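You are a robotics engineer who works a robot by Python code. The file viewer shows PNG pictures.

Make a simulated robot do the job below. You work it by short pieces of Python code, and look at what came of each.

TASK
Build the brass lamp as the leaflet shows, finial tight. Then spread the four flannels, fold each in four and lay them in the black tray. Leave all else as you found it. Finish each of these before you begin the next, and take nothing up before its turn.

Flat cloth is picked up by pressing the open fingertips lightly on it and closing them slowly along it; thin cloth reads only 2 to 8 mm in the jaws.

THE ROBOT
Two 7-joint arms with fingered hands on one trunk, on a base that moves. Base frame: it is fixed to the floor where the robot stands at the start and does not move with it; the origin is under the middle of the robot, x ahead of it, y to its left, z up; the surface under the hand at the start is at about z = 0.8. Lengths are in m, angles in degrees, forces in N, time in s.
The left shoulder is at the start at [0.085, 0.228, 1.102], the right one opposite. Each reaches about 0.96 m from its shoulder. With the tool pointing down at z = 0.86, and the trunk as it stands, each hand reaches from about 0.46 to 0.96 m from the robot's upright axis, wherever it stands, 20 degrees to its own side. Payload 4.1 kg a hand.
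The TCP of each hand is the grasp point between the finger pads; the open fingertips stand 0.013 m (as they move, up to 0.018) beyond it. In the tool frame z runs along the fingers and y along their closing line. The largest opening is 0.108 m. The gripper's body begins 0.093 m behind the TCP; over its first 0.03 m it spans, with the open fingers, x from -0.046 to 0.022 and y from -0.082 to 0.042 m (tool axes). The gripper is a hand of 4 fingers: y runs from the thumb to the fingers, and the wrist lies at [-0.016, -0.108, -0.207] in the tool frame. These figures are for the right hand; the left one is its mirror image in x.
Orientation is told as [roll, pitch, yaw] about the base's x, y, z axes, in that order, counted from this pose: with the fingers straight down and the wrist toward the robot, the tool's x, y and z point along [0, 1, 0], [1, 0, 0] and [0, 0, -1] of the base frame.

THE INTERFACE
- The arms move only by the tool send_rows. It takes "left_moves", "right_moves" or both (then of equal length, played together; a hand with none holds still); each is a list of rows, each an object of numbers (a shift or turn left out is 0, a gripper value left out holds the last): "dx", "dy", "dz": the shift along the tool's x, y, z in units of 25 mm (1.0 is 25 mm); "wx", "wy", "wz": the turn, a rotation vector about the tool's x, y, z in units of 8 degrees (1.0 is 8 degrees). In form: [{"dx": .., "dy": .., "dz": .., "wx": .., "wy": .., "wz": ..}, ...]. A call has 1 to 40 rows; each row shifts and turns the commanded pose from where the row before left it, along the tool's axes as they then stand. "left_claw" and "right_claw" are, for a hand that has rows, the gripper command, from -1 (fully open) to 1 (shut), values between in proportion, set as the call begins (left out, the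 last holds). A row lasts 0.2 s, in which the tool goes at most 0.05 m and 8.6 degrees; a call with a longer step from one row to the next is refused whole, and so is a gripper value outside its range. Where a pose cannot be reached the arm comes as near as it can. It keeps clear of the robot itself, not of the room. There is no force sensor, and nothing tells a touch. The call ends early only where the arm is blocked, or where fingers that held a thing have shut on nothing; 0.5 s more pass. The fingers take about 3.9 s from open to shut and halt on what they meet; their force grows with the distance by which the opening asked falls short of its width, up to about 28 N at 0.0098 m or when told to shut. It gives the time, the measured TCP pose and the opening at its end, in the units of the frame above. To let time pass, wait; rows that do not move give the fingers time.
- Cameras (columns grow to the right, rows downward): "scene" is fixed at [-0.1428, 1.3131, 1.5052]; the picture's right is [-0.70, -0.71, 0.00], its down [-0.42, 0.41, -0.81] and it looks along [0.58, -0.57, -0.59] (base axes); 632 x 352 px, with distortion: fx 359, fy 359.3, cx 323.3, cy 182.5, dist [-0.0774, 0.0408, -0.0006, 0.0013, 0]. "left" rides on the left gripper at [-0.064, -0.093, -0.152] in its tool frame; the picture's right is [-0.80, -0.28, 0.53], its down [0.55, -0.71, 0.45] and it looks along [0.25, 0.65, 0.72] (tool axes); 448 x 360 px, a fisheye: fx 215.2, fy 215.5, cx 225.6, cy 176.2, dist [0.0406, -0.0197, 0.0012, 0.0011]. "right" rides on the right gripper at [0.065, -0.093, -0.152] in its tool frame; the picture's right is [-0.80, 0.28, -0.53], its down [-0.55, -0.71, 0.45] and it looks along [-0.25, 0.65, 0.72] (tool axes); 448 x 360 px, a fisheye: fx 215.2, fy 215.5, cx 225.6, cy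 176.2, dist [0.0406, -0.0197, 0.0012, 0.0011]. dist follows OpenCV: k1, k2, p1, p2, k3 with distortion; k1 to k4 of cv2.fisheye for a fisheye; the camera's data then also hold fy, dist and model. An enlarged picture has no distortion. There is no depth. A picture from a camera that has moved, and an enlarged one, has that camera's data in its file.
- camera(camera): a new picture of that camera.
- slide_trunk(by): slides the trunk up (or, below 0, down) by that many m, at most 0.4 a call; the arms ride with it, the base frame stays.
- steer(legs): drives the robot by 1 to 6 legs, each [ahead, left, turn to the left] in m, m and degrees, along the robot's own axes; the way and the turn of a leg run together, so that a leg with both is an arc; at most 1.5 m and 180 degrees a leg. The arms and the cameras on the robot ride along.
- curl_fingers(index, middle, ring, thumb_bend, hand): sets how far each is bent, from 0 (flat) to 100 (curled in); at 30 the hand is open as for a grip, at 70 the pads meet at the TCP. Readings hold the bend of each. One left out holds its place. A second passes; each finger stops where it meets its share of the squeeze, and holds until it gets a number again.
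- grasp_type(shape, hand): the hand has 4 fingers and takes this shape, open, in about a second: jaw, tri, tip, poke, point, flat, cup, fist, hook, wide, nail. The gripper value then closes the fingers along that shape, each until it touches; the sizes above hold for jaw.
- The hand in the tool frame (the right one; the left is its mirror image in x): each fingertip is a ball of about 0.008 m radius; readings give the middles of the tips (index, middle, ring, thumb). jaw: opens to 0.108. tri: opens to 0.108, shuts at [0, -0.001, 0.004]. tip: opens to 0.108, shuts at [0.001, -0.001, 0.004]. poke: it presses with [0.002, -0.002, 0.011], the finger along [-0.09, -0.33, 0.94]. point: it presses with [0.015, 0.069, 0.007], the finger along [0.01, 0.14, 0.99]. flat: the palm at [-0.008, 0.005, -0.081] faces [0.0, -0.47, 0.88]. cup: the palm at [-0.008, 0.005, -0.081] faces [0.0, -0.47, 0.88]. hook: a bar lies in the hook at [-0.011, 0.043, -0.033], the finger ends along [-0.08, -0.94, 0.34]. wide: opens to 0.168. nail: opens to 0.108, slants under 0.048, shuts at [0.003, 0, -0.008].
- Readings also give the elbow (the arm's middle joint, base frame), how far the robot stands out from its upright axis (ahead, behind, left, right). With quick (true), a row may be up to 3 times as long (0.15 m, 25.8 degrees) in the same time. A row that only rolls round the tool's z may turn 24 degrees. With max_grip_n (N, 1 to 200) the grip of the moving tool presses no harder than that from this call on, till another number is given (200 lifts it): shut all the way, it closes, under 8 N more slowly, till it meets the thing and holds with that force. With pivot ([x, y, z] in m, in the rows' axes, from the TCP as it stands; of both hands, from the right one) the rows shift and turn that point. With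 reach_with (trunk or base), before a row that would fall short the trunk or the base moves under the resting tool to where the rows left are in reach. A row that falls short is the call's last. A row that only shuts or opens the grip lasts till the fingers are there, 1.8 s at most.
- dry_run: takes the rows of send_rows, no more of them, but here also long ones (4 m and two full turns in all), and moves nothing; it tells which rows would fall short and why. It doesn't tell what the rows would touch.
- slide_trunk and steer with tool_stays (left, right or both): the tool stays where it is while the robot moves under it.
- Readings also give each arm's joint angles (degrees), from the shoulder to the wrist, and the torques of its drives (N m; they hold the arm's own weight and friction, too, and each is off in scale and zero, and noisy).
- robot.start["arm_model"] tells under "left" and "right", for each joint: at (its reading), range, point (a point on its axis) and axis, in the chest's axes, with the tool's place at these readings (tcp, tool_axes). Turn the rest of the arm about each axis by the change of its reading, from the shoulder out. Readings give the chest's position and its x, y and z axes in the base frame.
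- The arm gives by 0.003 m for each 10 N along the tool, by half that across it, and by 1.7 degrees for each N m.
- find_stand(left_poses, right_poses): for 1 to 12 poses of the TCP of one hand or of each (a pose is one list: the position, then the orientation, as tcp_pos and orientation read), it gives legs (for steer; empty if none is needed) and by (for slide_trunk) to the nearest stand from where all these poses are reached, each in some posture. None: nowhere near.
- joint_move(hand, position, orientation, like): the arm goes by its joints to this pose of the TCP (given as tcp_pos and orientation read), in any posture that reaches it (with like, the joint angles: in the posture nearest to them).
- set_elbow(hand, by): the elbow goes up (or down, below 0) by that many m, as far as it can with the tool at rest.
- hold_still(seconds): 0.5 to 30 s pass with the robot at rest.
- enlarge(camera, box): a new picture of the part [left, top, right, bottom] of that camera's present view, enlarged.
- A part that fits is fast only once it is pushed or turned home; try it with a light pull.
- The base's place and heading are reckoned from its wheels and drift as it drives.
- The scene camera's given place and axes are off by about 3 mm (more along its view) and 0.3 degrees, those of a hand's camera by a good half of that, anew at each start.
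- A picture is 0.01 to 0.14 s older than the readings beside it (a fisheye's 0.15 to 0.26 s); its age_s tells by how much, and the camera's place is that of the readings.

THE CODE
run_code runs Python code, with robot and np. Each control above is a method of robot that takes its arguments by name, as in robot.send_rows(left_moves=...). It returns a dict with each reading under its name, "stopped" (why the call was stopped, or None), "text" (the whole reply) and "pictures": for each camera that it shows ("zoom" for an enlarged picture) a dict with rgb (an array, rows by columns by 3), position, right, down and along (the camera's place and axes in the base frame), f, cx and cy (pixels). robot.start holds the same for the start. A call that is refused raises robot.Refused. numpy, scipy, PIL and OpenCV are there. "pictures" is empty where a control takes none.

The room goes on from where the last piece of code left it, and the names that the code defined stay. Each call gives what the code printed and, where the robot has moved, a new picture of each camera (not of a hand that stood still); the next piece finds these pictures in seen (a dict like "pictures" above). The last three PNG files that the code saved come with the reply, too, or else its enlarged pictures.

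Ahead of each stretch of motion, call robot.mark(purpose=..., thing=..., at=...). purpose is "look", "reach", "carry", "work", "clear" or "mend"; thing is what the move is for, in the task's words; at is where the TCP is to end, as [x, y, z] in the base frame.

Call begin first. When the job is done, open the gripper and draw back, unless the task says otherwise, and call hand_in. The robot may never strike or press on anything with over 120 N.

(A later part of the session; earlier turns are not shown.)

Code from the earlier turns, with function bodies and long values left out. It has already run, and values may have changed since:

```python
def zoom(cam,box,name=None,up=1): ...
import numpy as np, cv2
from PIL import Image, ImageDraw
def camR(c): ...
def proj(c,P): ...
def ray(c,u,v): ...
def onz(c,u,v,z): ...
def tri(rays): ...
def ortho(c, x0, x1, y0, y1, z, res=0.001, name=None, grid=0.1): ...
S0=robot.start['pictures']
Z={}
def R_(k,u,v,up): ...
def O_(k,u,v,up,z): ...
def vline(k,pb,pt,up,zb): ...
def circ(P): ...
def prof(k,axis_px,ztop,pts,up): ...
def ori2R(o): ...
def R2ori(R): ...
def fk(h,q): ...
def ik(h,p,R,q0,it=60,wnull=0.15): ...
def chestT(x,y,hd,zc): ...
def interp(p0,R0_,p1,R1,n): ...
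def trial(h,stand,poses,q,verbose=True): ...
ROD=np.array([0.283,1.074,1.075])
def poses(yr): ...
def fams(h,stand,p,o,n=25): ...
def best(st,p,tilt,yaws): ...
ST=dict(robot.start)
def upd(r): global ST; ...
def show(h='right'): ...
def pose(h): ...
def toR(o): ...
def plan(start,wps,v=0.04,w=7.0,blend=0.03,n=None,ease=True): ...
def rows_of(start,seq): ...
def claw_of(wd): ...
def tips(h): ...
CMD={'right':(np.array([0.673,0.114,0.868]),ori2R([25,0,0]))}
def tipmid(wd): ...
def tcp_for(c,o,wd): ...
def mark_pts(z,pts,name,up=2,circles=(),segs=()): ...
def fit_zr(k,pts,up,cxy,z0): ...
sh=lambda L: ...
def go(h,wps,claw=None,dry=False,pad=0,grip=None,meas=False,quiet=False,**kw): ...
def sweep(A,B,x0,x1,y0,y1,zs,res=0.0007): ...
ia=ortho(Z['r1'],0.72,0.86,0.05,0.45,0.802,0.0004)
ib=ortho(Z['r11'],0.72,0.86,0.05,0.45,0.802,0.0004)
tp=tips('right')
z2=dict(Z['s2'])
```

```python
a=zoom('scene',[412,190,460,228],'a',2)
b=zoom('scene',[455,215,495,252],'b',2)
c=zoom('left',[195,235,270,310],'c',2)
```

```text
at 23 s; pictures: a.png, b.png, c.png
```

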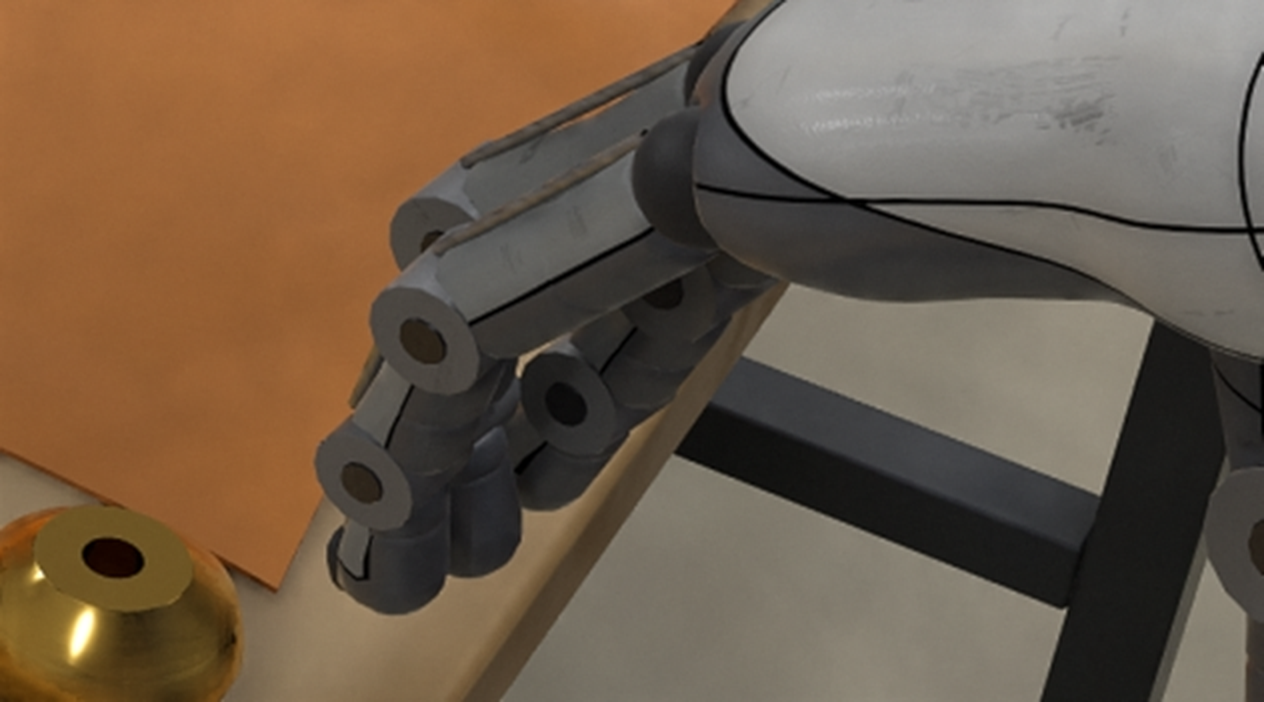

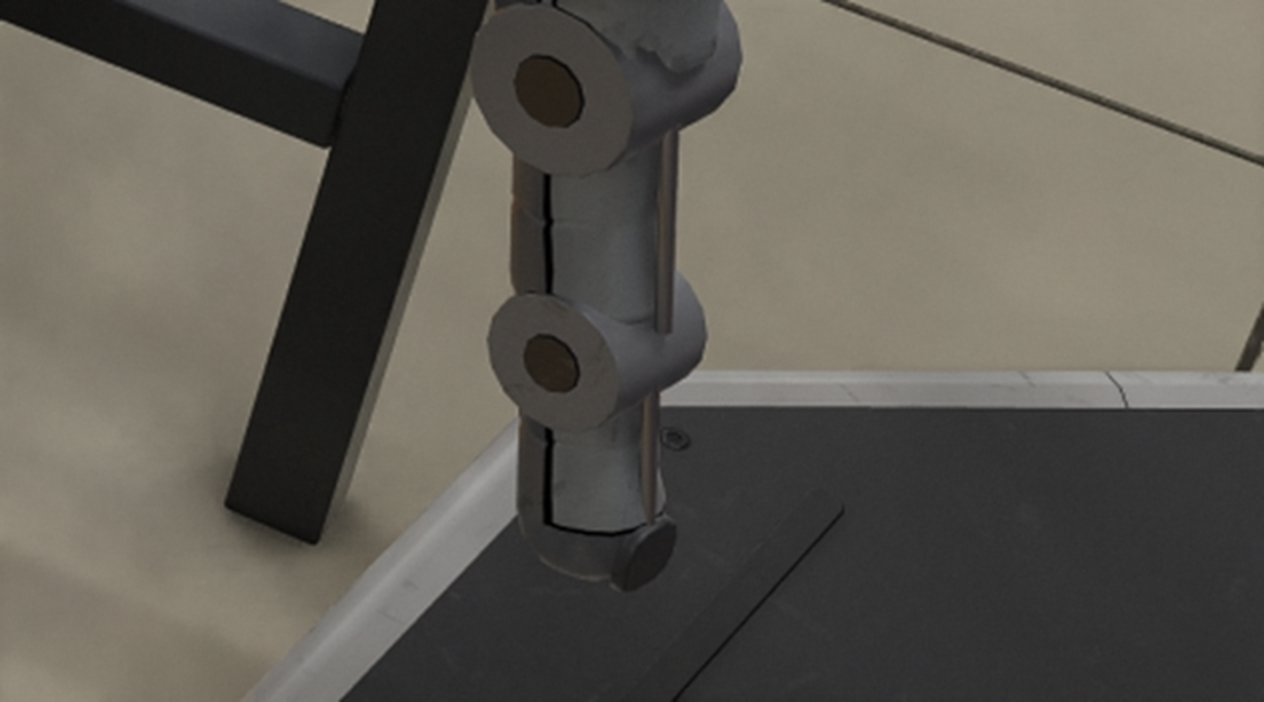

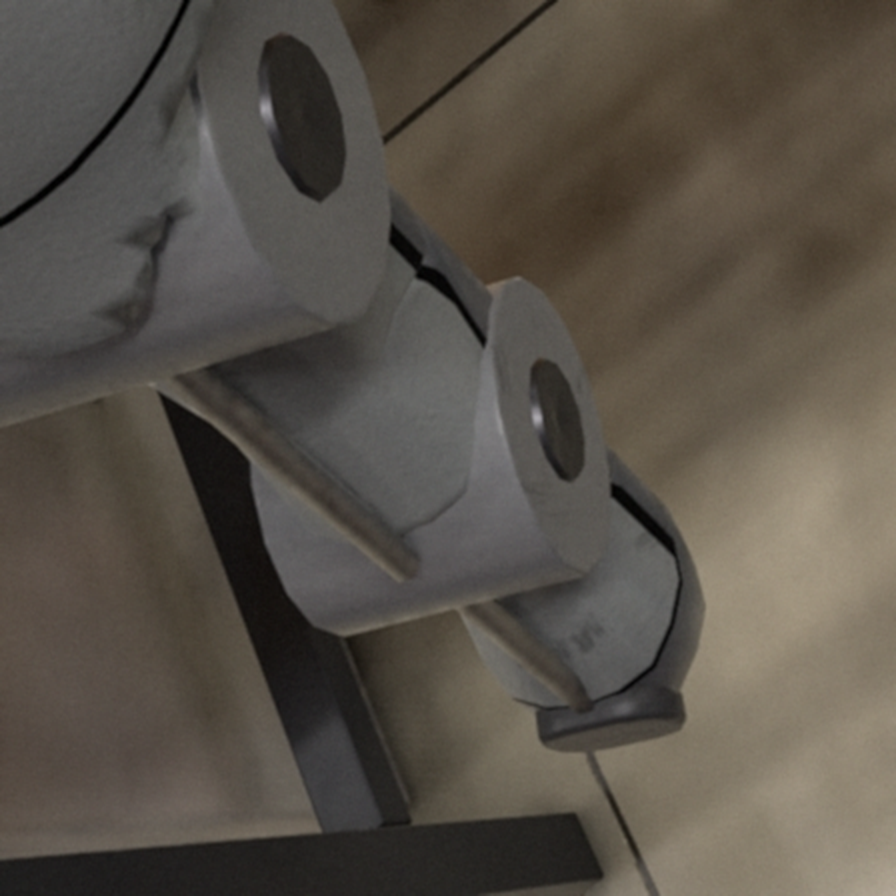

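```python
print('box corner',tri([R_('r1',453,76,2.5),R_('r11',537,303,2.5)]))
for a_,b_ in [((643,210),(852,413)),((703,237),(957,434)),((764,270),(1074,457)),((581,177),(746,392)),((512,141),(628,369))]:
    print('perf',tri([R_('r1',*a_,2.5),R_('r11',*b_,2.5)]))
for z in (0.800,0.802):
    print('edge r1',[O_('r1',u,v,2.5,z)[:2] for u,v in [(70,0),(600,245),(1120,484)]])
    print('edge r11',[O_('r11',u,v,2.5,z)[:2] for u,v in [(0,291),(560,400),(1120,511)]])
Z['r12']=zoom('right',[140,120,230,175],'a',2.5)
Z['s3']=zoom('scene',[335,105,390,140],'b',2)
```

```text
box corner (array([0.8082, 0.3449, 0.7934]), [0.0006178784553765984, 0.0006178784553764393])
perf (array([0.8062, 0.2641, 0.7918]), [0.000665054968470886, 0.0006650549684709458])
perf (array([0.8122, 0.241 , 0.7904]), [0.00021039635169225476, 0.00021039635169205973])
perf (array([0.816 , 0.2141, 0.7905]), [0.0007023370496907342, 0.0007023370496906465])
perf (array([0.8035, 0.2891, 0.7908]), [0.0005215038030556723, 0.0005215038030558836])
perf (array([0.7986, 0.3149, 0.7916]), [8.895365589049857e-05, 8.895365589042239e-05])
edge r1 [array([0.7434, 0.4245]), array([0.7741, 0.2645]), array([0.8191, 0.0341])]
edge r11 [array([0.7543, 0.4269]), array([0.7739, 0.3113]), array([0.7933, 0.1927])]
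edge r1 [array([0.7421, 0.423 ]), array([0.7727, 0.264 ]), array([0.8174, 0.035 ])]
edge r11 [array([0.7525, 0.4235]), array([0.7719, 0.3091]), array([0.7911, 0.1918])]
at 23 s; pictures: a.png, b.png
```

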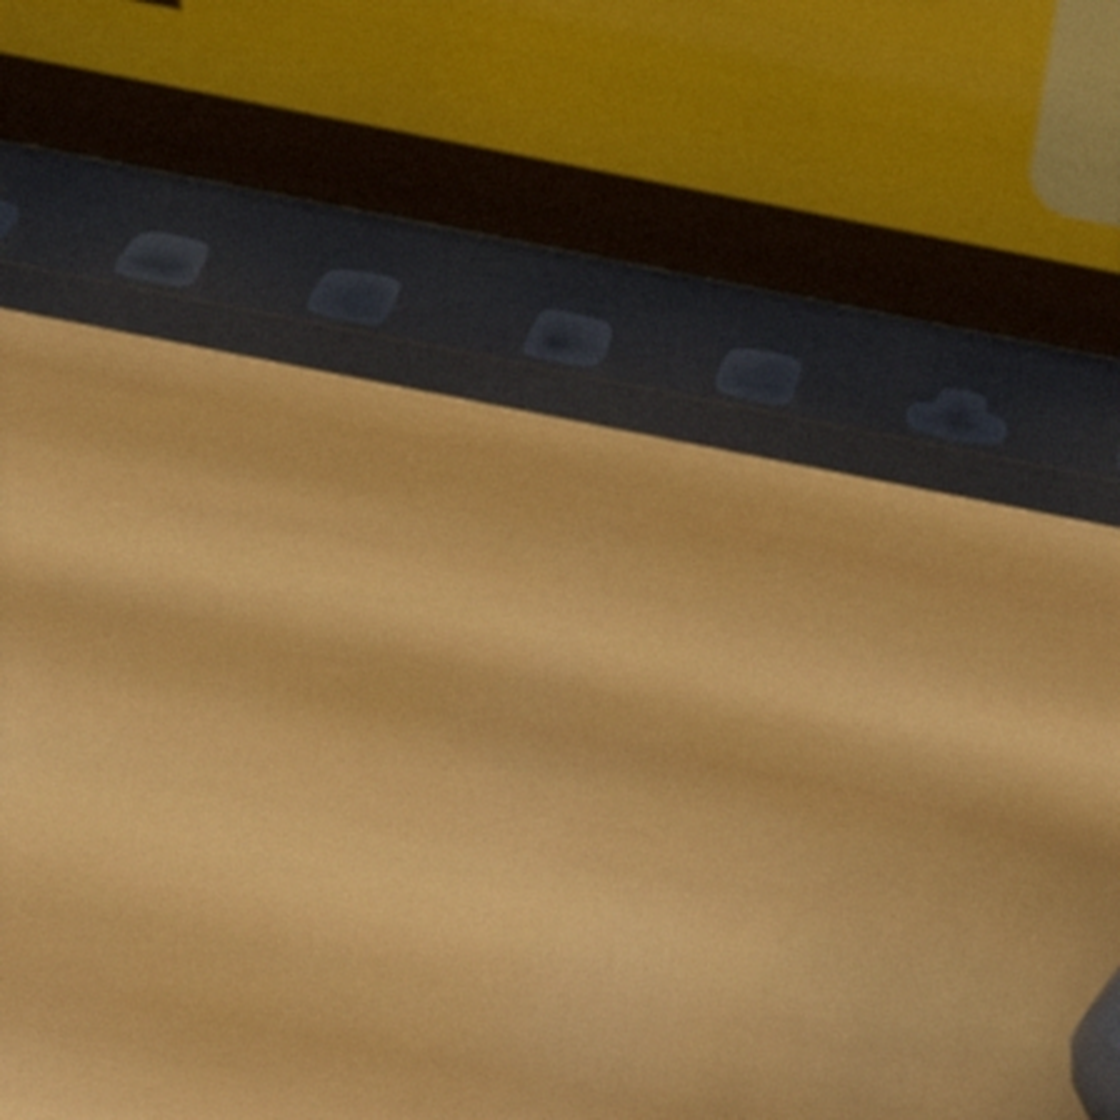

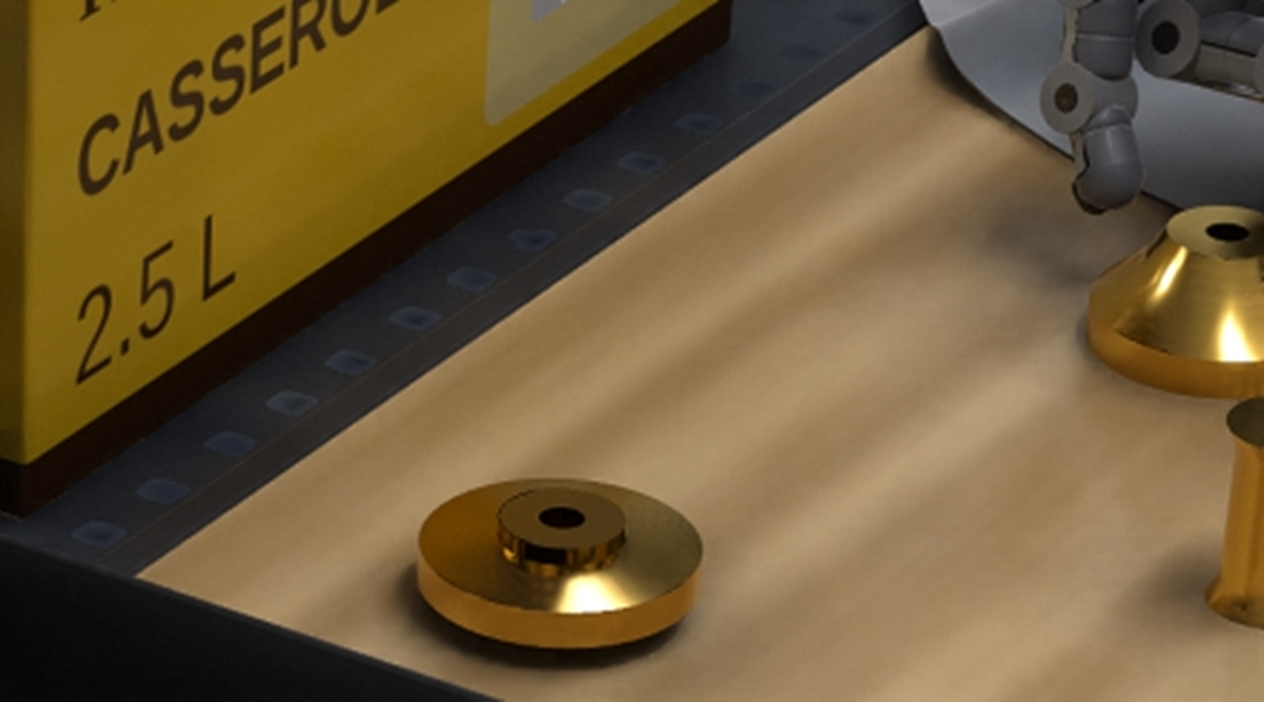

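```python
A_T=np.radians(9.4); EX=np.array([np.cos(A_T),np.sin(A_T),0]); EY=np.array([-np.sin(A_T),np.cos(A_T),0])
e1=[O_('r12',u,v,2.5,0.8005) for u,v in [(0,307),(560,414),(1120,525)]]
e2=[O_('r12',u,v,2.5,0.791) for u,v in [(0,266),(600,374),(1120,482)]]
e3=[O_('r12',u,v,2.5,0.791) for u,v in [(0,138),(560,245),(1120,356)]]
for e in (e1,e2,e3): print([ (round(p@EX,4),round(p@EY,3)) for p in e])
print('box top',vline('s3',(24,515),(38,0),2,0.791), onz(S0['scene'],334,103,0.905))
o,d=ray(S0['scene'],334,102); t=(np.array([0.81,0.345])-o[:2])@d[:2]/(d[:2]@d[:2]); print(o+t*d)
r=go('right',[([0.670,0.111,0.8165],[25,0,0]),([0.72,0.15,0.8165],[25,0,-25]),([0.775,0.156,0.8165],[18,0,-80.6]),([0.807,0.161,0.806],[15,0,-80.6]),([0.79,0.16,0.88],[20,0,-80.6]),([0.62,0.15,0.98],[30,0,0])],dry=True)
c=np.array(ST['chest position']); Rc=np.array(ST['chest axes']).T
q=np.array(ST['right_joint angles'])
for p,o in [([0.72,0.15,0.8165],[25,0,-25]),([0.75,0.15,0.8165],[20,0,-55]),([0.807,0.161,0.806],[15,0,-80.6])]:
    q,e,m=ik('right',Rc.T@(np.array(p)-c),Rc.T@ori2R(o),q); print(q.round(),e,m); print((fk('right',q)[2]@Rc.T+c)[3:].round(3))
```

```text
[(np.float64(0.8137), np.float64(0.137)), (np.float64(0.8142), np.float64(0.071)), (np.float64(0.8141), np.float64(0.005))]
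[(np.float64(0.8325), np.float64(0.146)), (np.float64(0.8345), np.float64(0.072)), (np.float64(0.8335), np.float64(0.005))]
[(np.float64(0.8579), np.float64(0.157)), (np.float64(0.8588), np.float64(0.083)), (np.float64(0.8589), np.float64(0.008))]
box top (array([0.8074, 0.3321, 0.791 ]), array([0.8065, 0.3313, 0.9083])) [0.8214 0.3086 0.905 ]
[0.7978 0.3333 0.9241]
28 rows: right hand would fall short: row 11, 12, 13, 14 (row 11: the arm is stretched; short by 0.003 m and 3.0 degrees; another posture of the arm reaches the last pose; with reach_with the robot looks for a place from which the rows are in reach)
right fingertips at the last pose, as now bent (base frame): [[0.655, 0.149, 0.98], [0.616, 0.116, 1.02], [0.612, 0.096, 1.019], [0.584, 0.147, 0.979]]
[  98.   16.  -95.   67. -119.   59.  -60.] 4.770753644348855e-16 39.44779614518127
[[ 0.47  -0.182  1.13 ]
 [ 0.54  -0.099  1.108]
 [ 0.579  0.103  0.997]
 [ 0.617  0.106  0.957]]
[ 101.   -1.  -99.   36. -106.   76.  -56.] 1.8809260432720614e-16 22.293552410777586
[[ 0.441 -0.073  1.107]
 [ 0.528 -0.006  1.097]
 [ 0.617  0.189  1.005]
 [ 0.649  0.171  0.964]]
[ 111.  -22.  -65.    3. -125.   67.  -90.] 0.3609044263108253 1.0
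[[0.345 0.055 1.126]
 [0.44  0.11  1.136]
 [0.558 0.311 1.115]
 [0.597 0.308 1.077]]
at 23 s; pictures: scene
```

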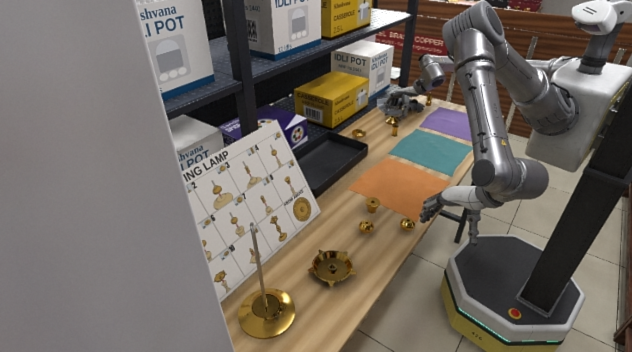

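```python
def sim(h,seq,q):
    for nm,st,p,o in seq:
        c,Rc=chestT(*st); q,e,m=ik(h,Rc.T@(np.array(p)-c),Rc.T@ori2R(o),q,it=25,wnull=0.1)
        P=fk(h,q)[2]@Rc.T+c; print(nm,q.round(),'e%.3f m%.0f'%(e,m),'el',P[3].round(2),'j5',P[4].round(2),'wr',P[5].round(2))
    return q
p0=[0.67,0.111,0.89];o0=[12,0,-35]; S1=(-0.08,0.48,34,1.22)
seq=[('now',(0,0,0,1.066),p0,o0),('up',(0,0,0,1.22),p0,o0)]+[('drv',(-0.08*s,0.48*s,34*s,1.22),p0,o0) for s in (0.25,0.5,0.75,1)]
seq+=[('pinch',S1,[0.67,0.111,0.816],o0),('mid',S1,[0.74,0.15,0.816],[14,0,-60]),('edge',S1,[0.807,0.161,0.806],[15,0,-80.6]),('lift',S1,[0.78,0.16,0.9],[28,0,-75]),('a',S1,[0.66,0.38,1.05],[30,0,-35]),('b',S1,[0.56,0.62,1.12],[30,0,0]),('c',S1,[0.42,0.88,1.12],[30,0,25]),('rod',S1,ROD+[0,0,0.02],[30,0,45]),('low',S1,ROD-[0,0,0.12],[30,0,45]),('low',S1,ROD-[0,0,0.235],[30,0,45])]
q=sim('right',seq,np.array(ST['right_joint angles']))
```

```text
now [  97.   18.  -77.   72. -121.   90.  -68.] e0.000 m25 el [ 0.47 -0.19  1.13] j5 [ 0.53 -0.1   1.14] wr [0.55 0.12 1.09]
up [  91.   11.  -93.   66. -122.   76.  -59.] e0.000 m34 el [ 0.47 -0.17  1.23] j5 [ 0.53 -0.08  1.2 ] wr [0.55 0.12 1.09]
drv [  90.   38. -100.   88. -123.   72.  -52.] e0.000 m41 el [ 0.48 -0.15  1.27] j5 [ 0.54 -0.06  1.23] wr [0.55 0.12 1.09]
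drv [  84.   65. -102.  101. -129.   66.  -54.] e0.000 m35 el [ 0.46 -0.13  1.28] j5 [ 0.52 -0.06  1.24] wr [0.55 0.12 1.09]
drv [  74.   91. -100.  103. -131.   54.  -64.] e0.000 m33 el [ 0.39 -0.08  1.3 ] j5 [ 0.47 -0.03  1.25] wr [0.55 0.12 1.09]
drv [  58.  110.  -98.   95. -124.   32.  -76.] e0.000 m37 el [0.34 0.03 1.33] j5 [0.43 0.03 1.27] wr [0.55 0.12 1.09]
pinch [  45.  101.  -92.   91. -136.   30.  -62.] e0.000 m28 el [0.37 0.04 1.29] j5 [0.46 0.05 1.22] wr [0.55 0.12 1.02]
mid [  50.   89.  -86.   78. -124.   51.  -55.] e0.000 m40 el [0.42 0.09 1.24] j5 [0.52 0.1  1.19] wr [0.63 0.21 1.01]
edge [  54.   75.  -86.   52. -115.   62.  -54.] e0.000 m49 el [0.47 0.16 1.19] j5 [0.57 0.16 1.15] wr [0.72 0.26 1.  ]
lift [  57.   92.  -85.   81. -127.   60.  -37.] e0.000 m37 el [0.42 0.09 1.27] j5 [0.52 0.11 1.23] wr [0.64 0.24 1.08]
a [  70.  103.  -75.  118. -126.   63.  -54.] e0.000 m26 el [0.38 0.06 1.33] j5 [0.45 0.14 1.32] wr [0.5  0.35 1.22]
b [  82.   82.  -68.  118. -116.   66.  -72.] e0.000 m26 el [0.46 0.17 1.32] j5 [0.5  0.28 1.33] wr [0.45 0.5  1.29]
c [  93.   45.  -72.   99. -117.   64.  -78.] e0.000 m45 el [0.49 0.42 1.31] j5 [0.49 0.53 1.32] wr [0.37 0.73 1.29]
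rod [  98.   14.  -75.   65. -107.   50. -102.] e0.000 m37 el [0.4  0.6  1.29] j5 [0.4  0.71 1.29] wr [0.29 0.91 1.27]
low [  91.    9.  -86.   62. -115.   38.  -94.] e0.000 m32 el [0.39 0.61 1.22] j5 [0.4  0.72 1.2 ] wr [0.29 0.91 1.13]
low [  83.    2.  -93.   52. -120.   29.  -93.] e0.000 m25 el [0.36 0.62 1.16] j5 [0.38 0.73 1.12] wr [0.29 0.91 1.01]
at 23 s; pictures: none, as the robot has not moved
```

```python
robot.mark(purpose='reach',thing='bell-shaped lamp part (step 2)',at=[0.67,0.111,0.89])
r=go('right',[([0.67,0.111,0.865],[22,0,-5]),([0.67,0.111,0.89],[12,0,-35])],v=0.03,quiet=True)
r=upd(robot.grasp_type(shape='tip',hand='right'))
r=upd(robot.slide_trunk(by=0.155,tool_stays='right')); show()
r=upd(robot.steer(legs=[[0.065,0.49,34]],tool_stays='right')); print(r['text'])
```

```text
err mm [-0.5 -0.4  0.3] deg [ 0.02 -0.14  0.1 ] torq [24.38, 5.36, 9.54, -1.27, -0.13, 0.03, 0.09]
t 28.5 right pos [0.6698, 0.1112, 0.889] ori [12.1, -0.2, -34.9] w 0.0998 bend [31.0, 93.0, 95.0, 33.0]
  tips [[-0.0001, 0.0614, 0.0033], [-0.0091, -0.0045, -0.0517], [-0.0272, -0.0082, -0.06], [-0.0074, -0.061, 0.0022]]
  q [77.4, 12.5, -71.1, 71.6, -142.4, 89.4, -67.7] elbow [0.463, -0.197, 1.15] chest [0.0037, 0.0032, 1.2206]
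time: 39.1
left_tcp_pos: [-0.3741, 1.0599, 1.0668]
left_orientation: [-0.1, 0.1, 35.5]
left_width: 0.1076
left_shape: jaw
left_bend: [30.0, 30.0, 30.0, 30.0]
left_fingertips: [[-0.0092, 0.061, 0.0035], [0.0101, 0.0608, 0.0042], [0.0281, 0.0612, -0.0005], [0.0075, -0.0608, 0.0021]]
left_joint angles: [135.9, 75.5, 94.3, 102.0, -104.6, -83.5, -147.3]
left_joint torques: [2.44, -13.88, -4.86, -3.69, -0.21, -0.43, -0.03]
left_elbow: [-0.209, 1.015, 1.476]
right_tcp_pos: [0.6788, 0.1197, 0.8905]
right_orientation: [12.2, -0.2, -33.6]
right_width: 0.0998
right_shape: tip
right_bend: [31.0, 93.0, 95.0, 33.0]
right_fingertips: [[-0.0001, 0.0614, 0.0033], [-0.0091, -0.0045, -0.0517], [-0.0272, -0.0082, -0.06], [-0.0074, -0.061, 0.0022]]
right_joint angles: [36.5, 110.0, -77.8, 94.9, -123.3, 30.5, -75.4]
right_joint torques: [6.79, 17.56, 7.69, -4.68, -0.03, 0.12, 0.06]
right_elbow: [0.349, 0.032, 1.333]
trunk travel left (down, up): [-0.728, 0.212]
robot x, y, heading: [-0.0803, 0.4713, 35.1]
stands out: [0.45, 0.29, 0.77, 0.79]
chest position: [-0.0779, 0.4729, 1.2208]
chest axes: [[0.816, 0.578, -0.0016], [-0.578, 0.816, -0.0002], [0.0012, 0.0011, 1.0]]
at 39 s; pictures: scene, right, left
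```

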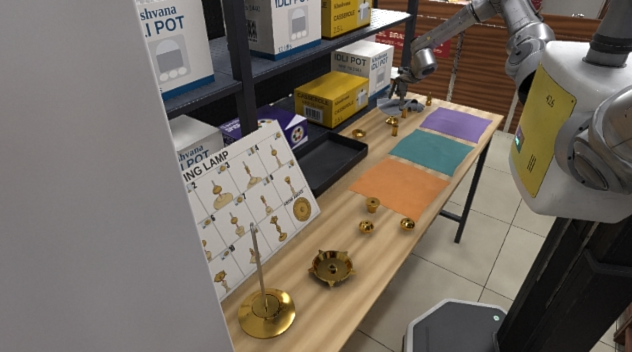

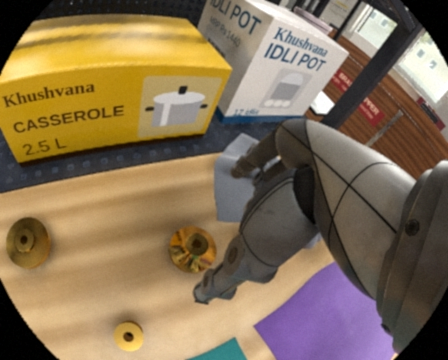

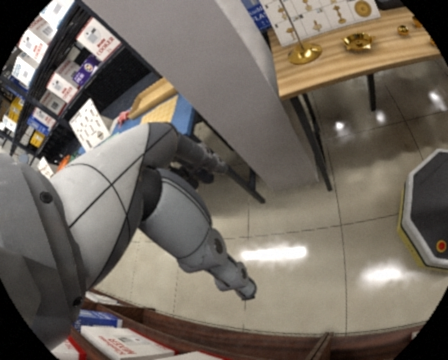

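```python
CMD['right']=pose('right'); CMD['left']=pose('left')
Z['a1']=zoom('right',[100,215,230,358],'a',2.5)
Z['a2']=zoom('right',[0,135,230,275],'b',2.5)
Z['a3']=zoom('left',[255,0,400,90],'c',2.5)
```

```text
at 44 s; pictures: a.png, b.png, c.png
```

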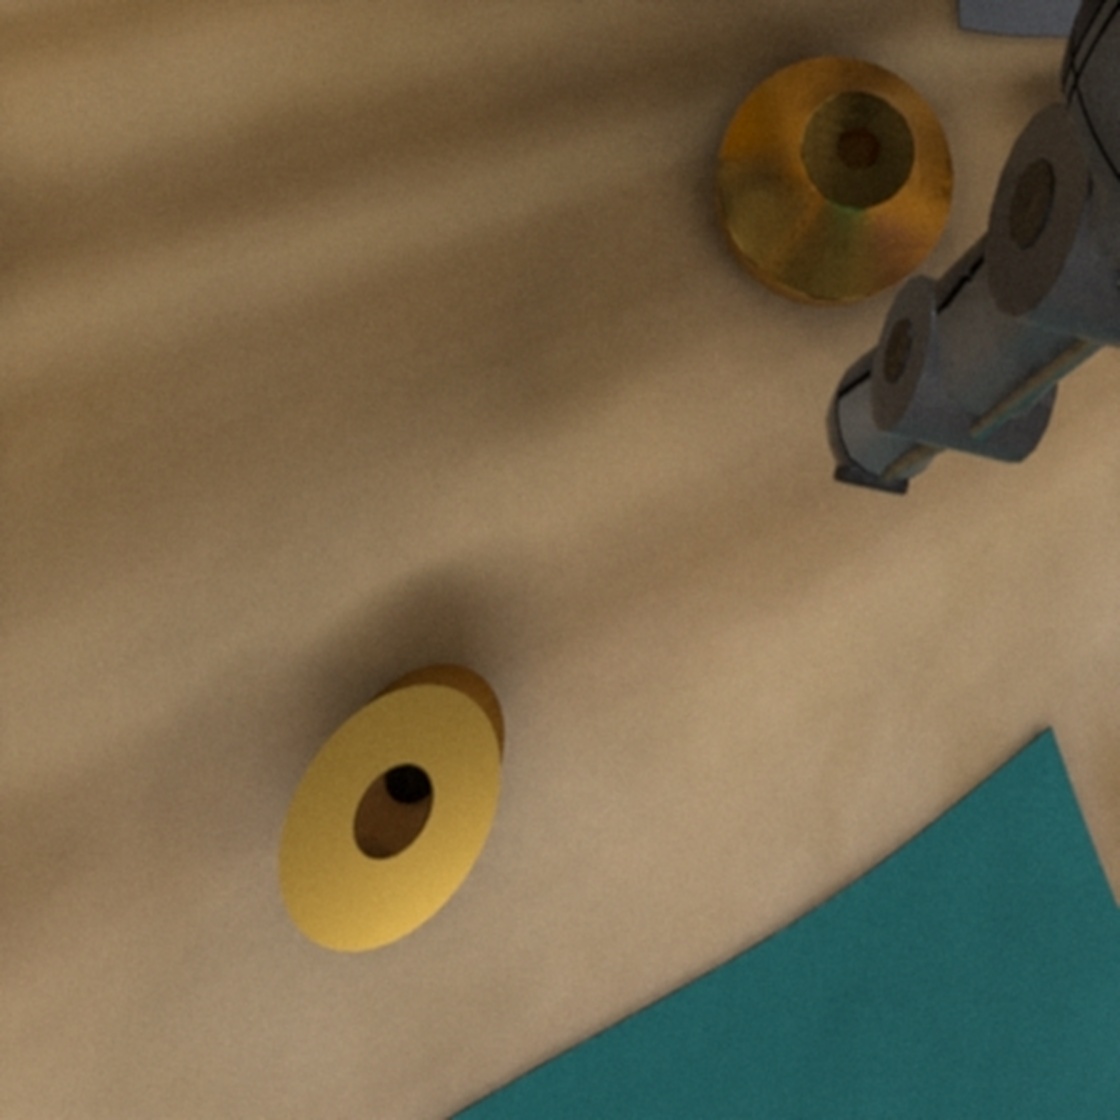

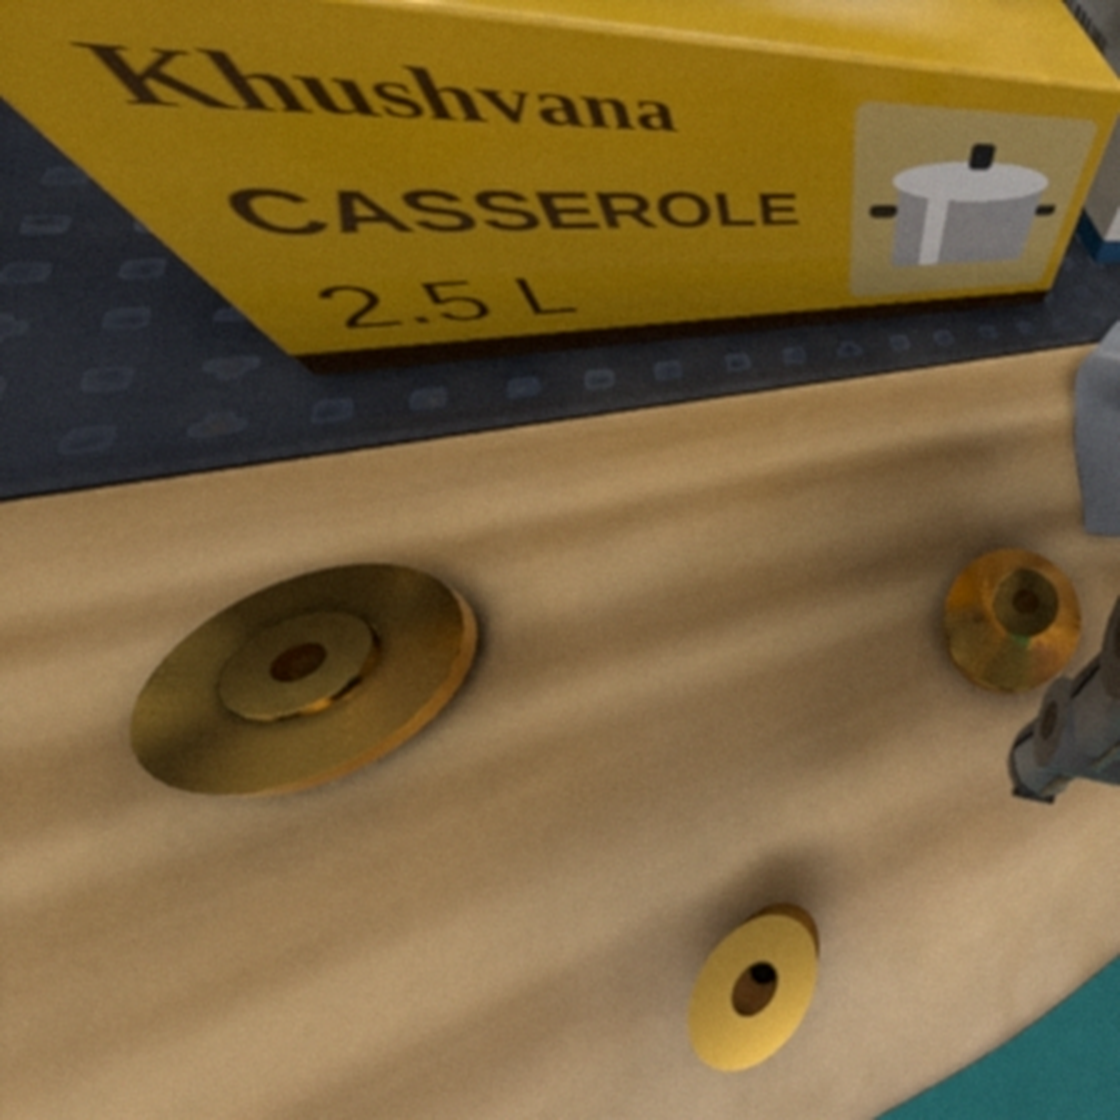

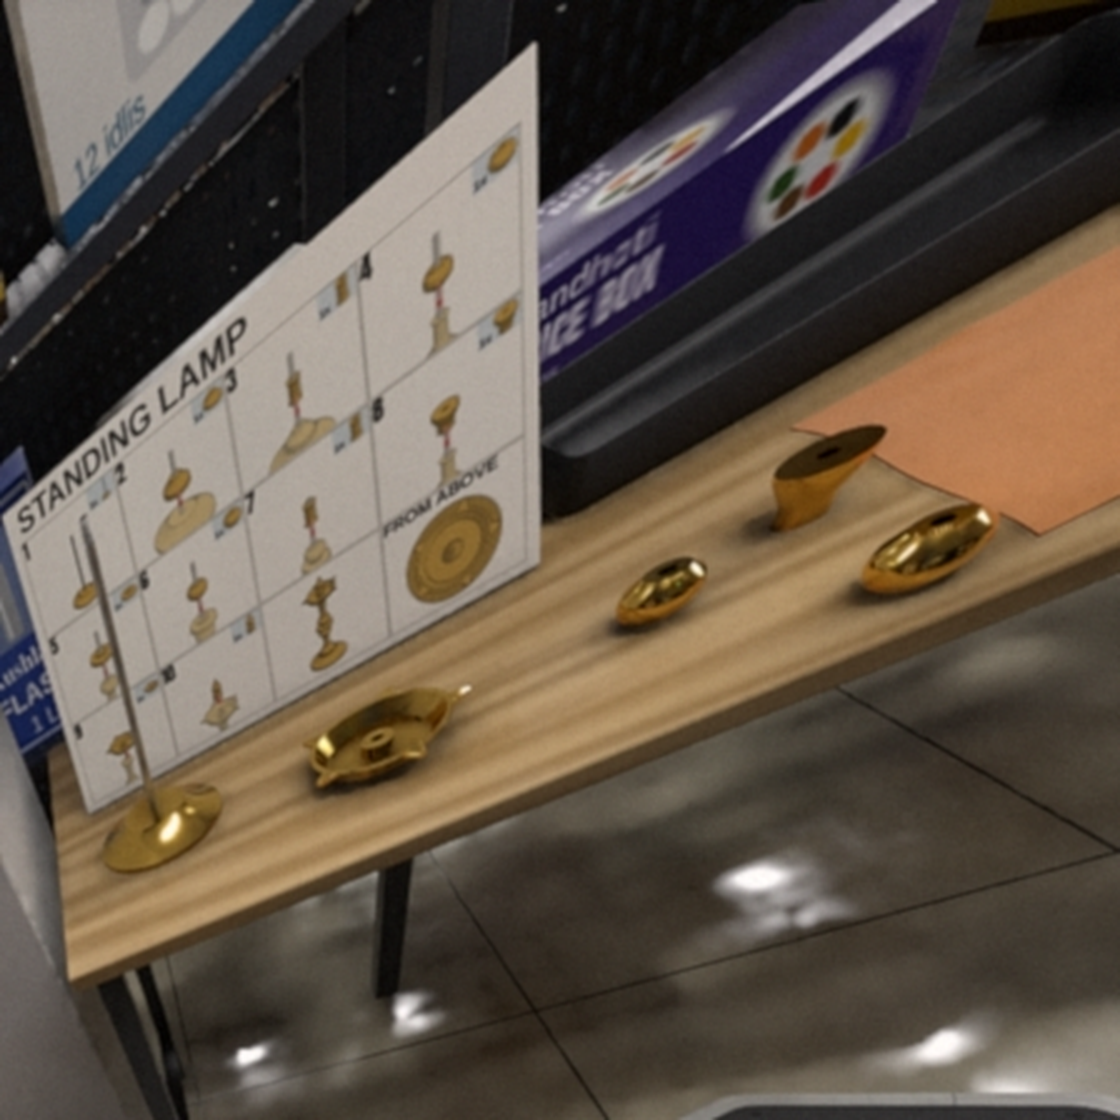

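```python
print('bell',O_('a1',858,149,2.5,0.827),'tube1',O_('a1',393,811,2.5,0.8415),'foot',O_('a1',407,783,2.5,0.8005),'teal',O_('a1',1050,727,2.5,0.802),'grey',O_('a1',959,28,2.5,0.802))
print('disc',O_('a2',298,662,2.5,0.8225))
E=[O_('a2',u,v,2.5,0.8005) for u,v in [(0,501),(560,420),(1095,343)]]; print(E, np.degrees(np.arctan2(E[2][0]-E[0][0],E[0][1]-E[2][1])))
print('box',O_('a2',316,374,2.5,0.791),O_('a2',1046,301,2.5,0.791),vline('a2',(1046,301),(1120,88),2.5,0.791))
```

```text
bell [0.6765 0.1274 0.827 ] tube1 [0.5947 0.2142 0.8415] foot [0.5929 0.2157 0.8005] teal [0.5639 0.1034 0.802 ] grey [0.7112 0.0847 0.802 ]
disc [0.6948 0.3227 0.8225]
[array([0.7607, 0.4076, 0.8005]), array([0.7836, 0.2889, 0.8005]), array([0.8304, 0.046 , 0.8005])] 10.908638094784342
box [0.8129 0.3653 0.791 ] [0.8722 0.0656 0.791 ] (array([0.8722, 0.0656, 0.791 ]), array([0.8741, 0.0694, 0.9308]))
at 44 s; pictures: none, as the robot has not moved
```

```python
A_T=np.radians(10.9); EX=np.array([np.cos(A_T),np.sin(A_T),0]); EY=np.array([-np.sin(A_T),np.cos(A_T),0]); UE=0.8241
def TP(u,v,z): return EX*u+EY*v+np.array([0,0,z])
o=[12,0,-34]; T=tcp_for([0.6765,0.1274,0.8125],o,0.056)
robot.mark(purpose='reach',thing='bell-shaped lamp part (step 2)',at=list(T))
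r=go('right',[(T+[0,0,0.03],o),(T,o)],claw=claw_of(0.074),v=0.02,blend=0.01)
print(tips('right'))
r=go('right',[(T,o)],claw=1,grip=6,pad=6)
print(tips('right'))
Z['s2']=zoom('scene',[378,108,408,126],'a',2)
Z['r7']=zoom('right',[165,160,285,295],'b',2)
```

```text
err mm [ 0.4  0.4 -0.4] deg [ 0.11 -0.19  0.  ] torq [7.43, 18.83, 6.9, -3.96, -0.05, 0.13, 0.01]
t 45.9 right pos [0.6775, 0.1287, 0.8166] ori [12.2, -0.1, -34.0] w 0.0747 bend [42.0, 93.0, 95.0, 42.0]
  tips [[-0.0001, 0.0459, 0.0035], [-0.0101, -0.0038, -0.0516], [-0.027, -0.0073, -0.0604], [-0.0046, -0.0446, 0.0035]]
  q [32.9, 101.4, -77.7, 92.0, -136.0, 31.6, -62.7] elbow [0.379, 0.042, 1.284] chest [-0.0774, 0.4725, 1.2208]
[[0.7159 0.1036 0.8132]
 [0.6627 0.1136 0.8649]
 [0.6495 0.1004 0.8699]
 [0.6384 0.1505 0.8121]]
err mm [-0.1 -0.1  1.7] deg [ 0.05 -0.28  0.  ] torq [6.4, 17.18, 6.39, -3.33, -0.08, 0.19, 0.02]
t 49.4 right pos [0.677, 0.1282, 0.8187] ori [12.2, -0.2, -34.0] w 0.0452 bend [54.0, 98.0, 100.0, 54.0]
  tips [[0.0005, 0.0295, 0.0045], [-0.0098, -0.0031, -0.0602], [-0.0278, -0.0061, -0.0682], [-0.0022, -0.0289, 0.0022]]
  q [32.9, 101.6, -77.7, 92.1, -135.8, 31.6, -63.0] elbow [0.378, 0.042, 1.285] chest [-0.0782, 0.4728, 1.2208]
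[[0.7023 0.1129 0.8145]
 [0.6618 0.1116 0.8755]
 [0.6485 0.0973 0.8795]
 [0.6521 0.143  0.816 ]]
at 49 s; pictures: scene, right, a.png, b.png
```

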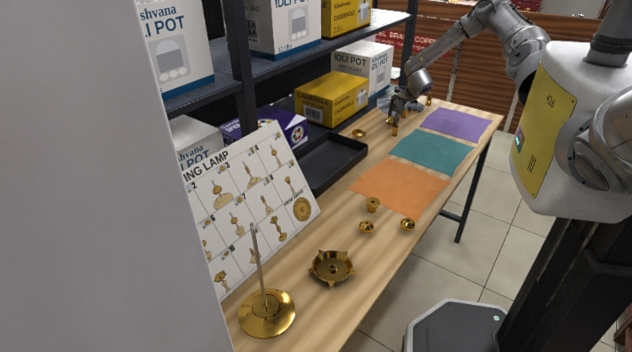

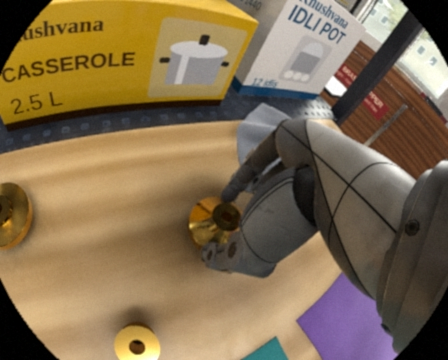

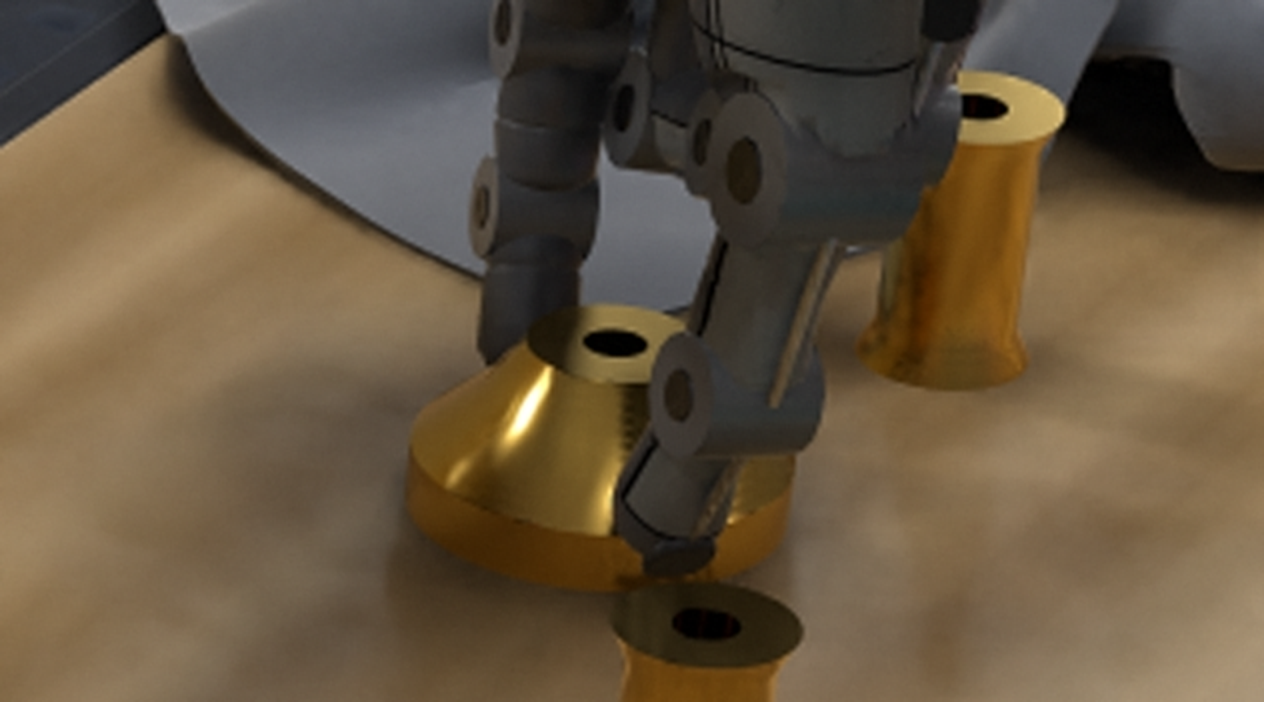

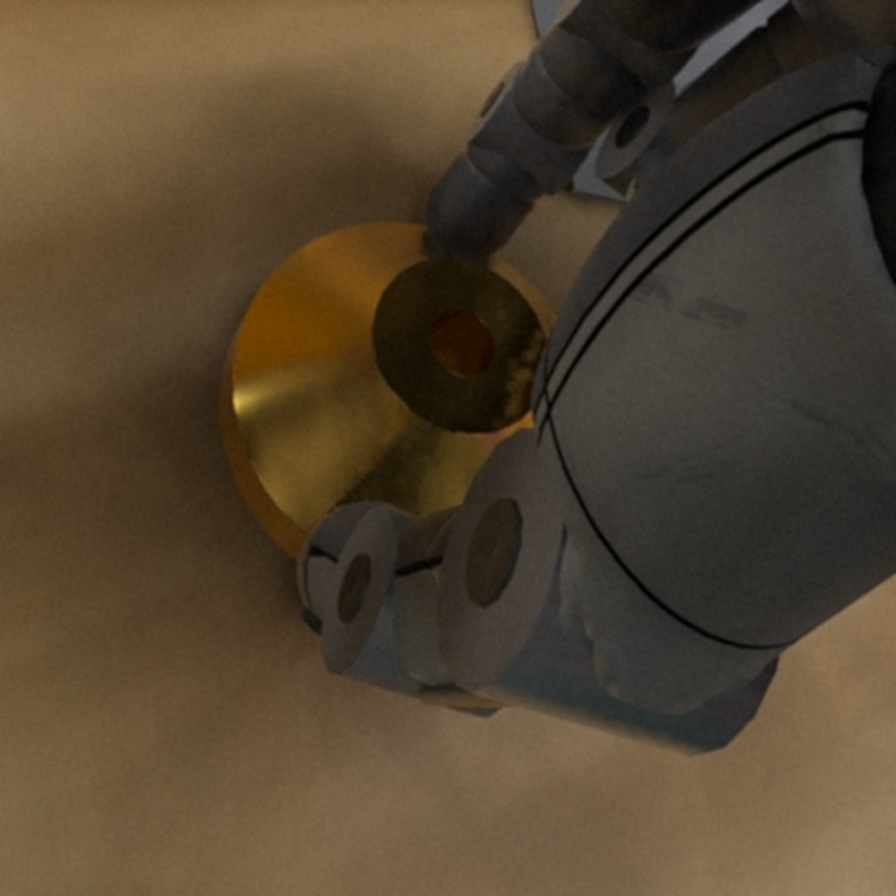

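```python
robot.mark(purpose='work',thing='bell-shaped lamp part (step 2)',at=[0.79,0.177,0.817])
v0=np.array([0.8125,0.1815,0])@EY
o1=[15,0,-50]; o2=[18,0,-79.1]
r=go('right',[(tcp_for([0.735,0.145,0.8125],o1,0.05),o1),(tcp_for(TP(UE-0.022,v0,0.8125),o2,0.05),o2)],v=0.012,w=5,blend=0.02)
print(tips('right'))
Z['s2']=zoom('scene',[355,100,400,128],'a',2)
Z['r7']=zoom('right',[135,140,295,300],'b',2)
```

```text
err mm [-1.1 -0.8  2.7] deg [0.08 0.12 0.2 ] torq [12.58, 13.95, 6.88, -2.43, 0.18, -0.05, 0.0]
t 52.3 right pos [0.7822, 0.1751, 0.8196] ori [17.9, 0.1, -78.9] w 0.0433 bend [54.0, 98.0, 100.0, 53.0]
  tips [[0.0013, 0.0289, 0.004], [-0.0098, -0.0031, -0.0602], [-0.0278, -0.0061, -0.0682], [-0.0026, -0.0284, 0.002]]
  q [44.2, 81.4, -70.6, 67.8, -124.9, 66.7, -46.2] elbow [0.449, 0.119, 1.2] chest [-0.078, 0.4733, 1.2208]
[[0.7902 0.1472 0.8161]
 [0.7543 0.1727 0.8739]
 [0.7345 0.1719 0.876 ]
 [0.7749 0.2026 0.8169]]
at 52 s; pictures: scene, right, a.png, b.png
```

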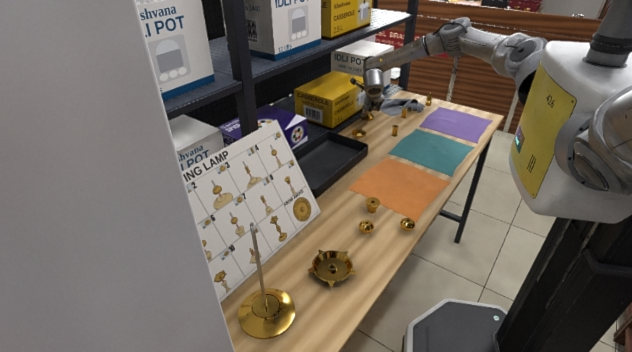

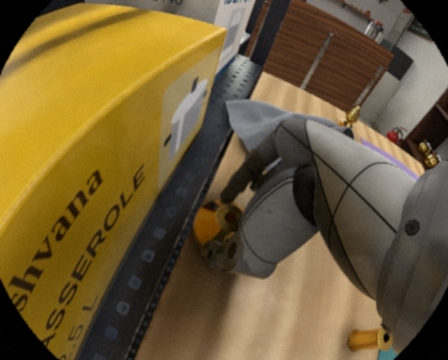

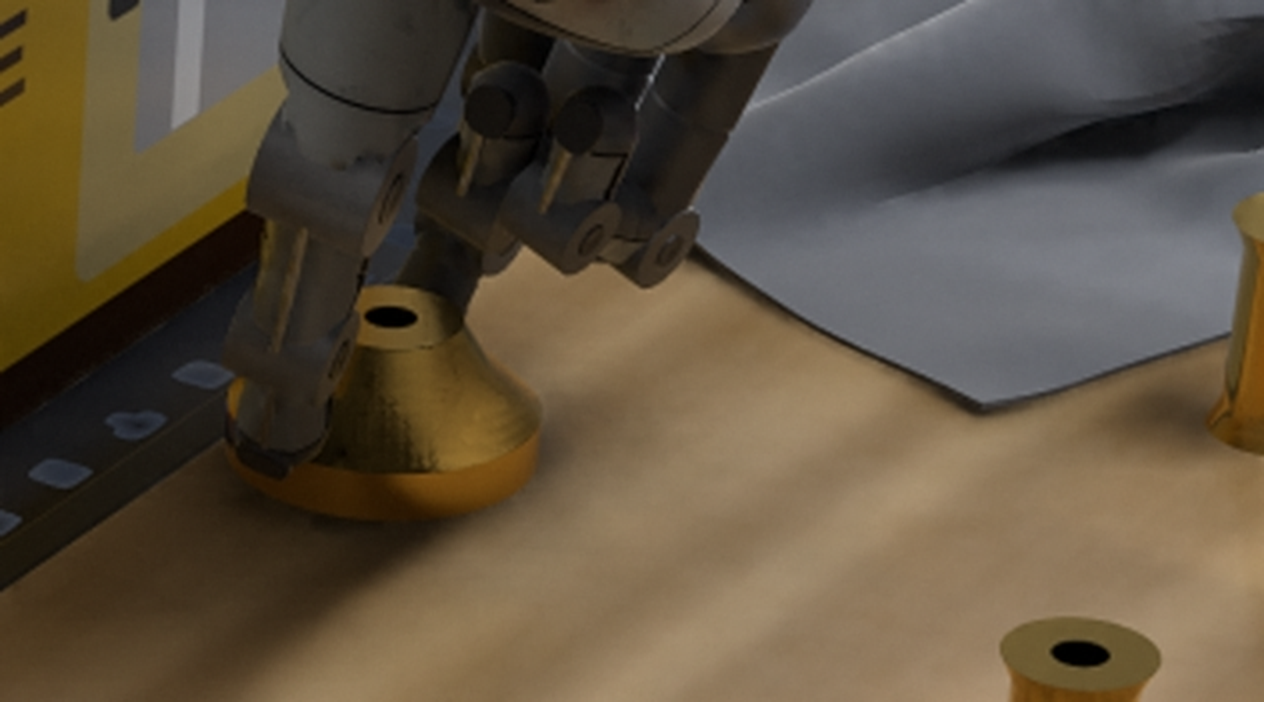

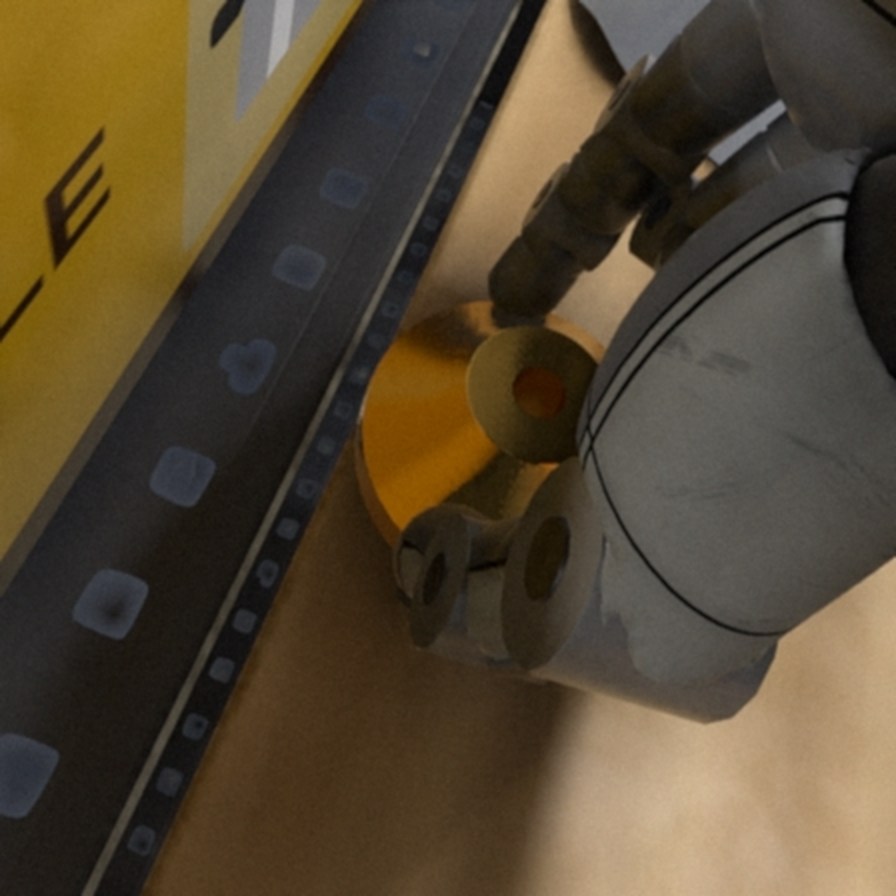

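```python
uv=lambda p:(round(float(p@EX-UE),4),round(float(p@EY),4),round(float(p[2]),4))
print('edge',[uv(O_('r7',u,v,2,0.8005)) for u,v in [(546,0),(430,258),(300,540),(140,895)]])
print('thin line',[uv(O_('r7',u,v,2,0.791)) for u,v in [(470,5),(335,262),(240,440)]])
print('bright',[uv(O_('r7',u,v,2,0.791)) for u,v in [(520,0),(350,350),(85,895)]])
print('box',[uv(O_('r7',u,v,2,0.791)) for u,v in [(200,280),(0,600)]])
print('bell',uv(O_('r7',539,392,2,0.827)),[uv(t) for t in tips('right')], uv(pose('right')[0]))
print('cam',uv(Z['r7']['position']))
a=zoom('scene',[335,55,400,110],'a',2)
```

```text
edge [(-0.0007, -0.1071, 0.8005), (-0.0009, -0.0119, 0.8005), (-0.0005, 0.0543, 0.8005), (-0.0007, 0.1083, 0.8005)]
thin line [(0.0186, -0.1038, 0.791), (0.0182, -0.0077, 0.791), (0.0183, 0.0379, 0.791)]
bright [(0.0065, -0.1142, 0.791), (0.0068, 0.0109, 0.791), (0.0071, 0.1103, 0.791)]
box [(0.0416, 0.0093, 0.791), (0.0412, 0.0788, 0.791)]
bell (-0.0291, 0.0241, 0.827) [(-0.0203, -0.0049, 0.8161), (-0.0507, 0.0269, 0.8739), (-0.0703, 0.0299, 0.876), (-0.0249, 0.0524, 0.8169)] (-0.0229, 0.024, 0.8196)
cam (-0.0087, 0.1169, 0.9841)
at 52 s; pictures: a.png
```

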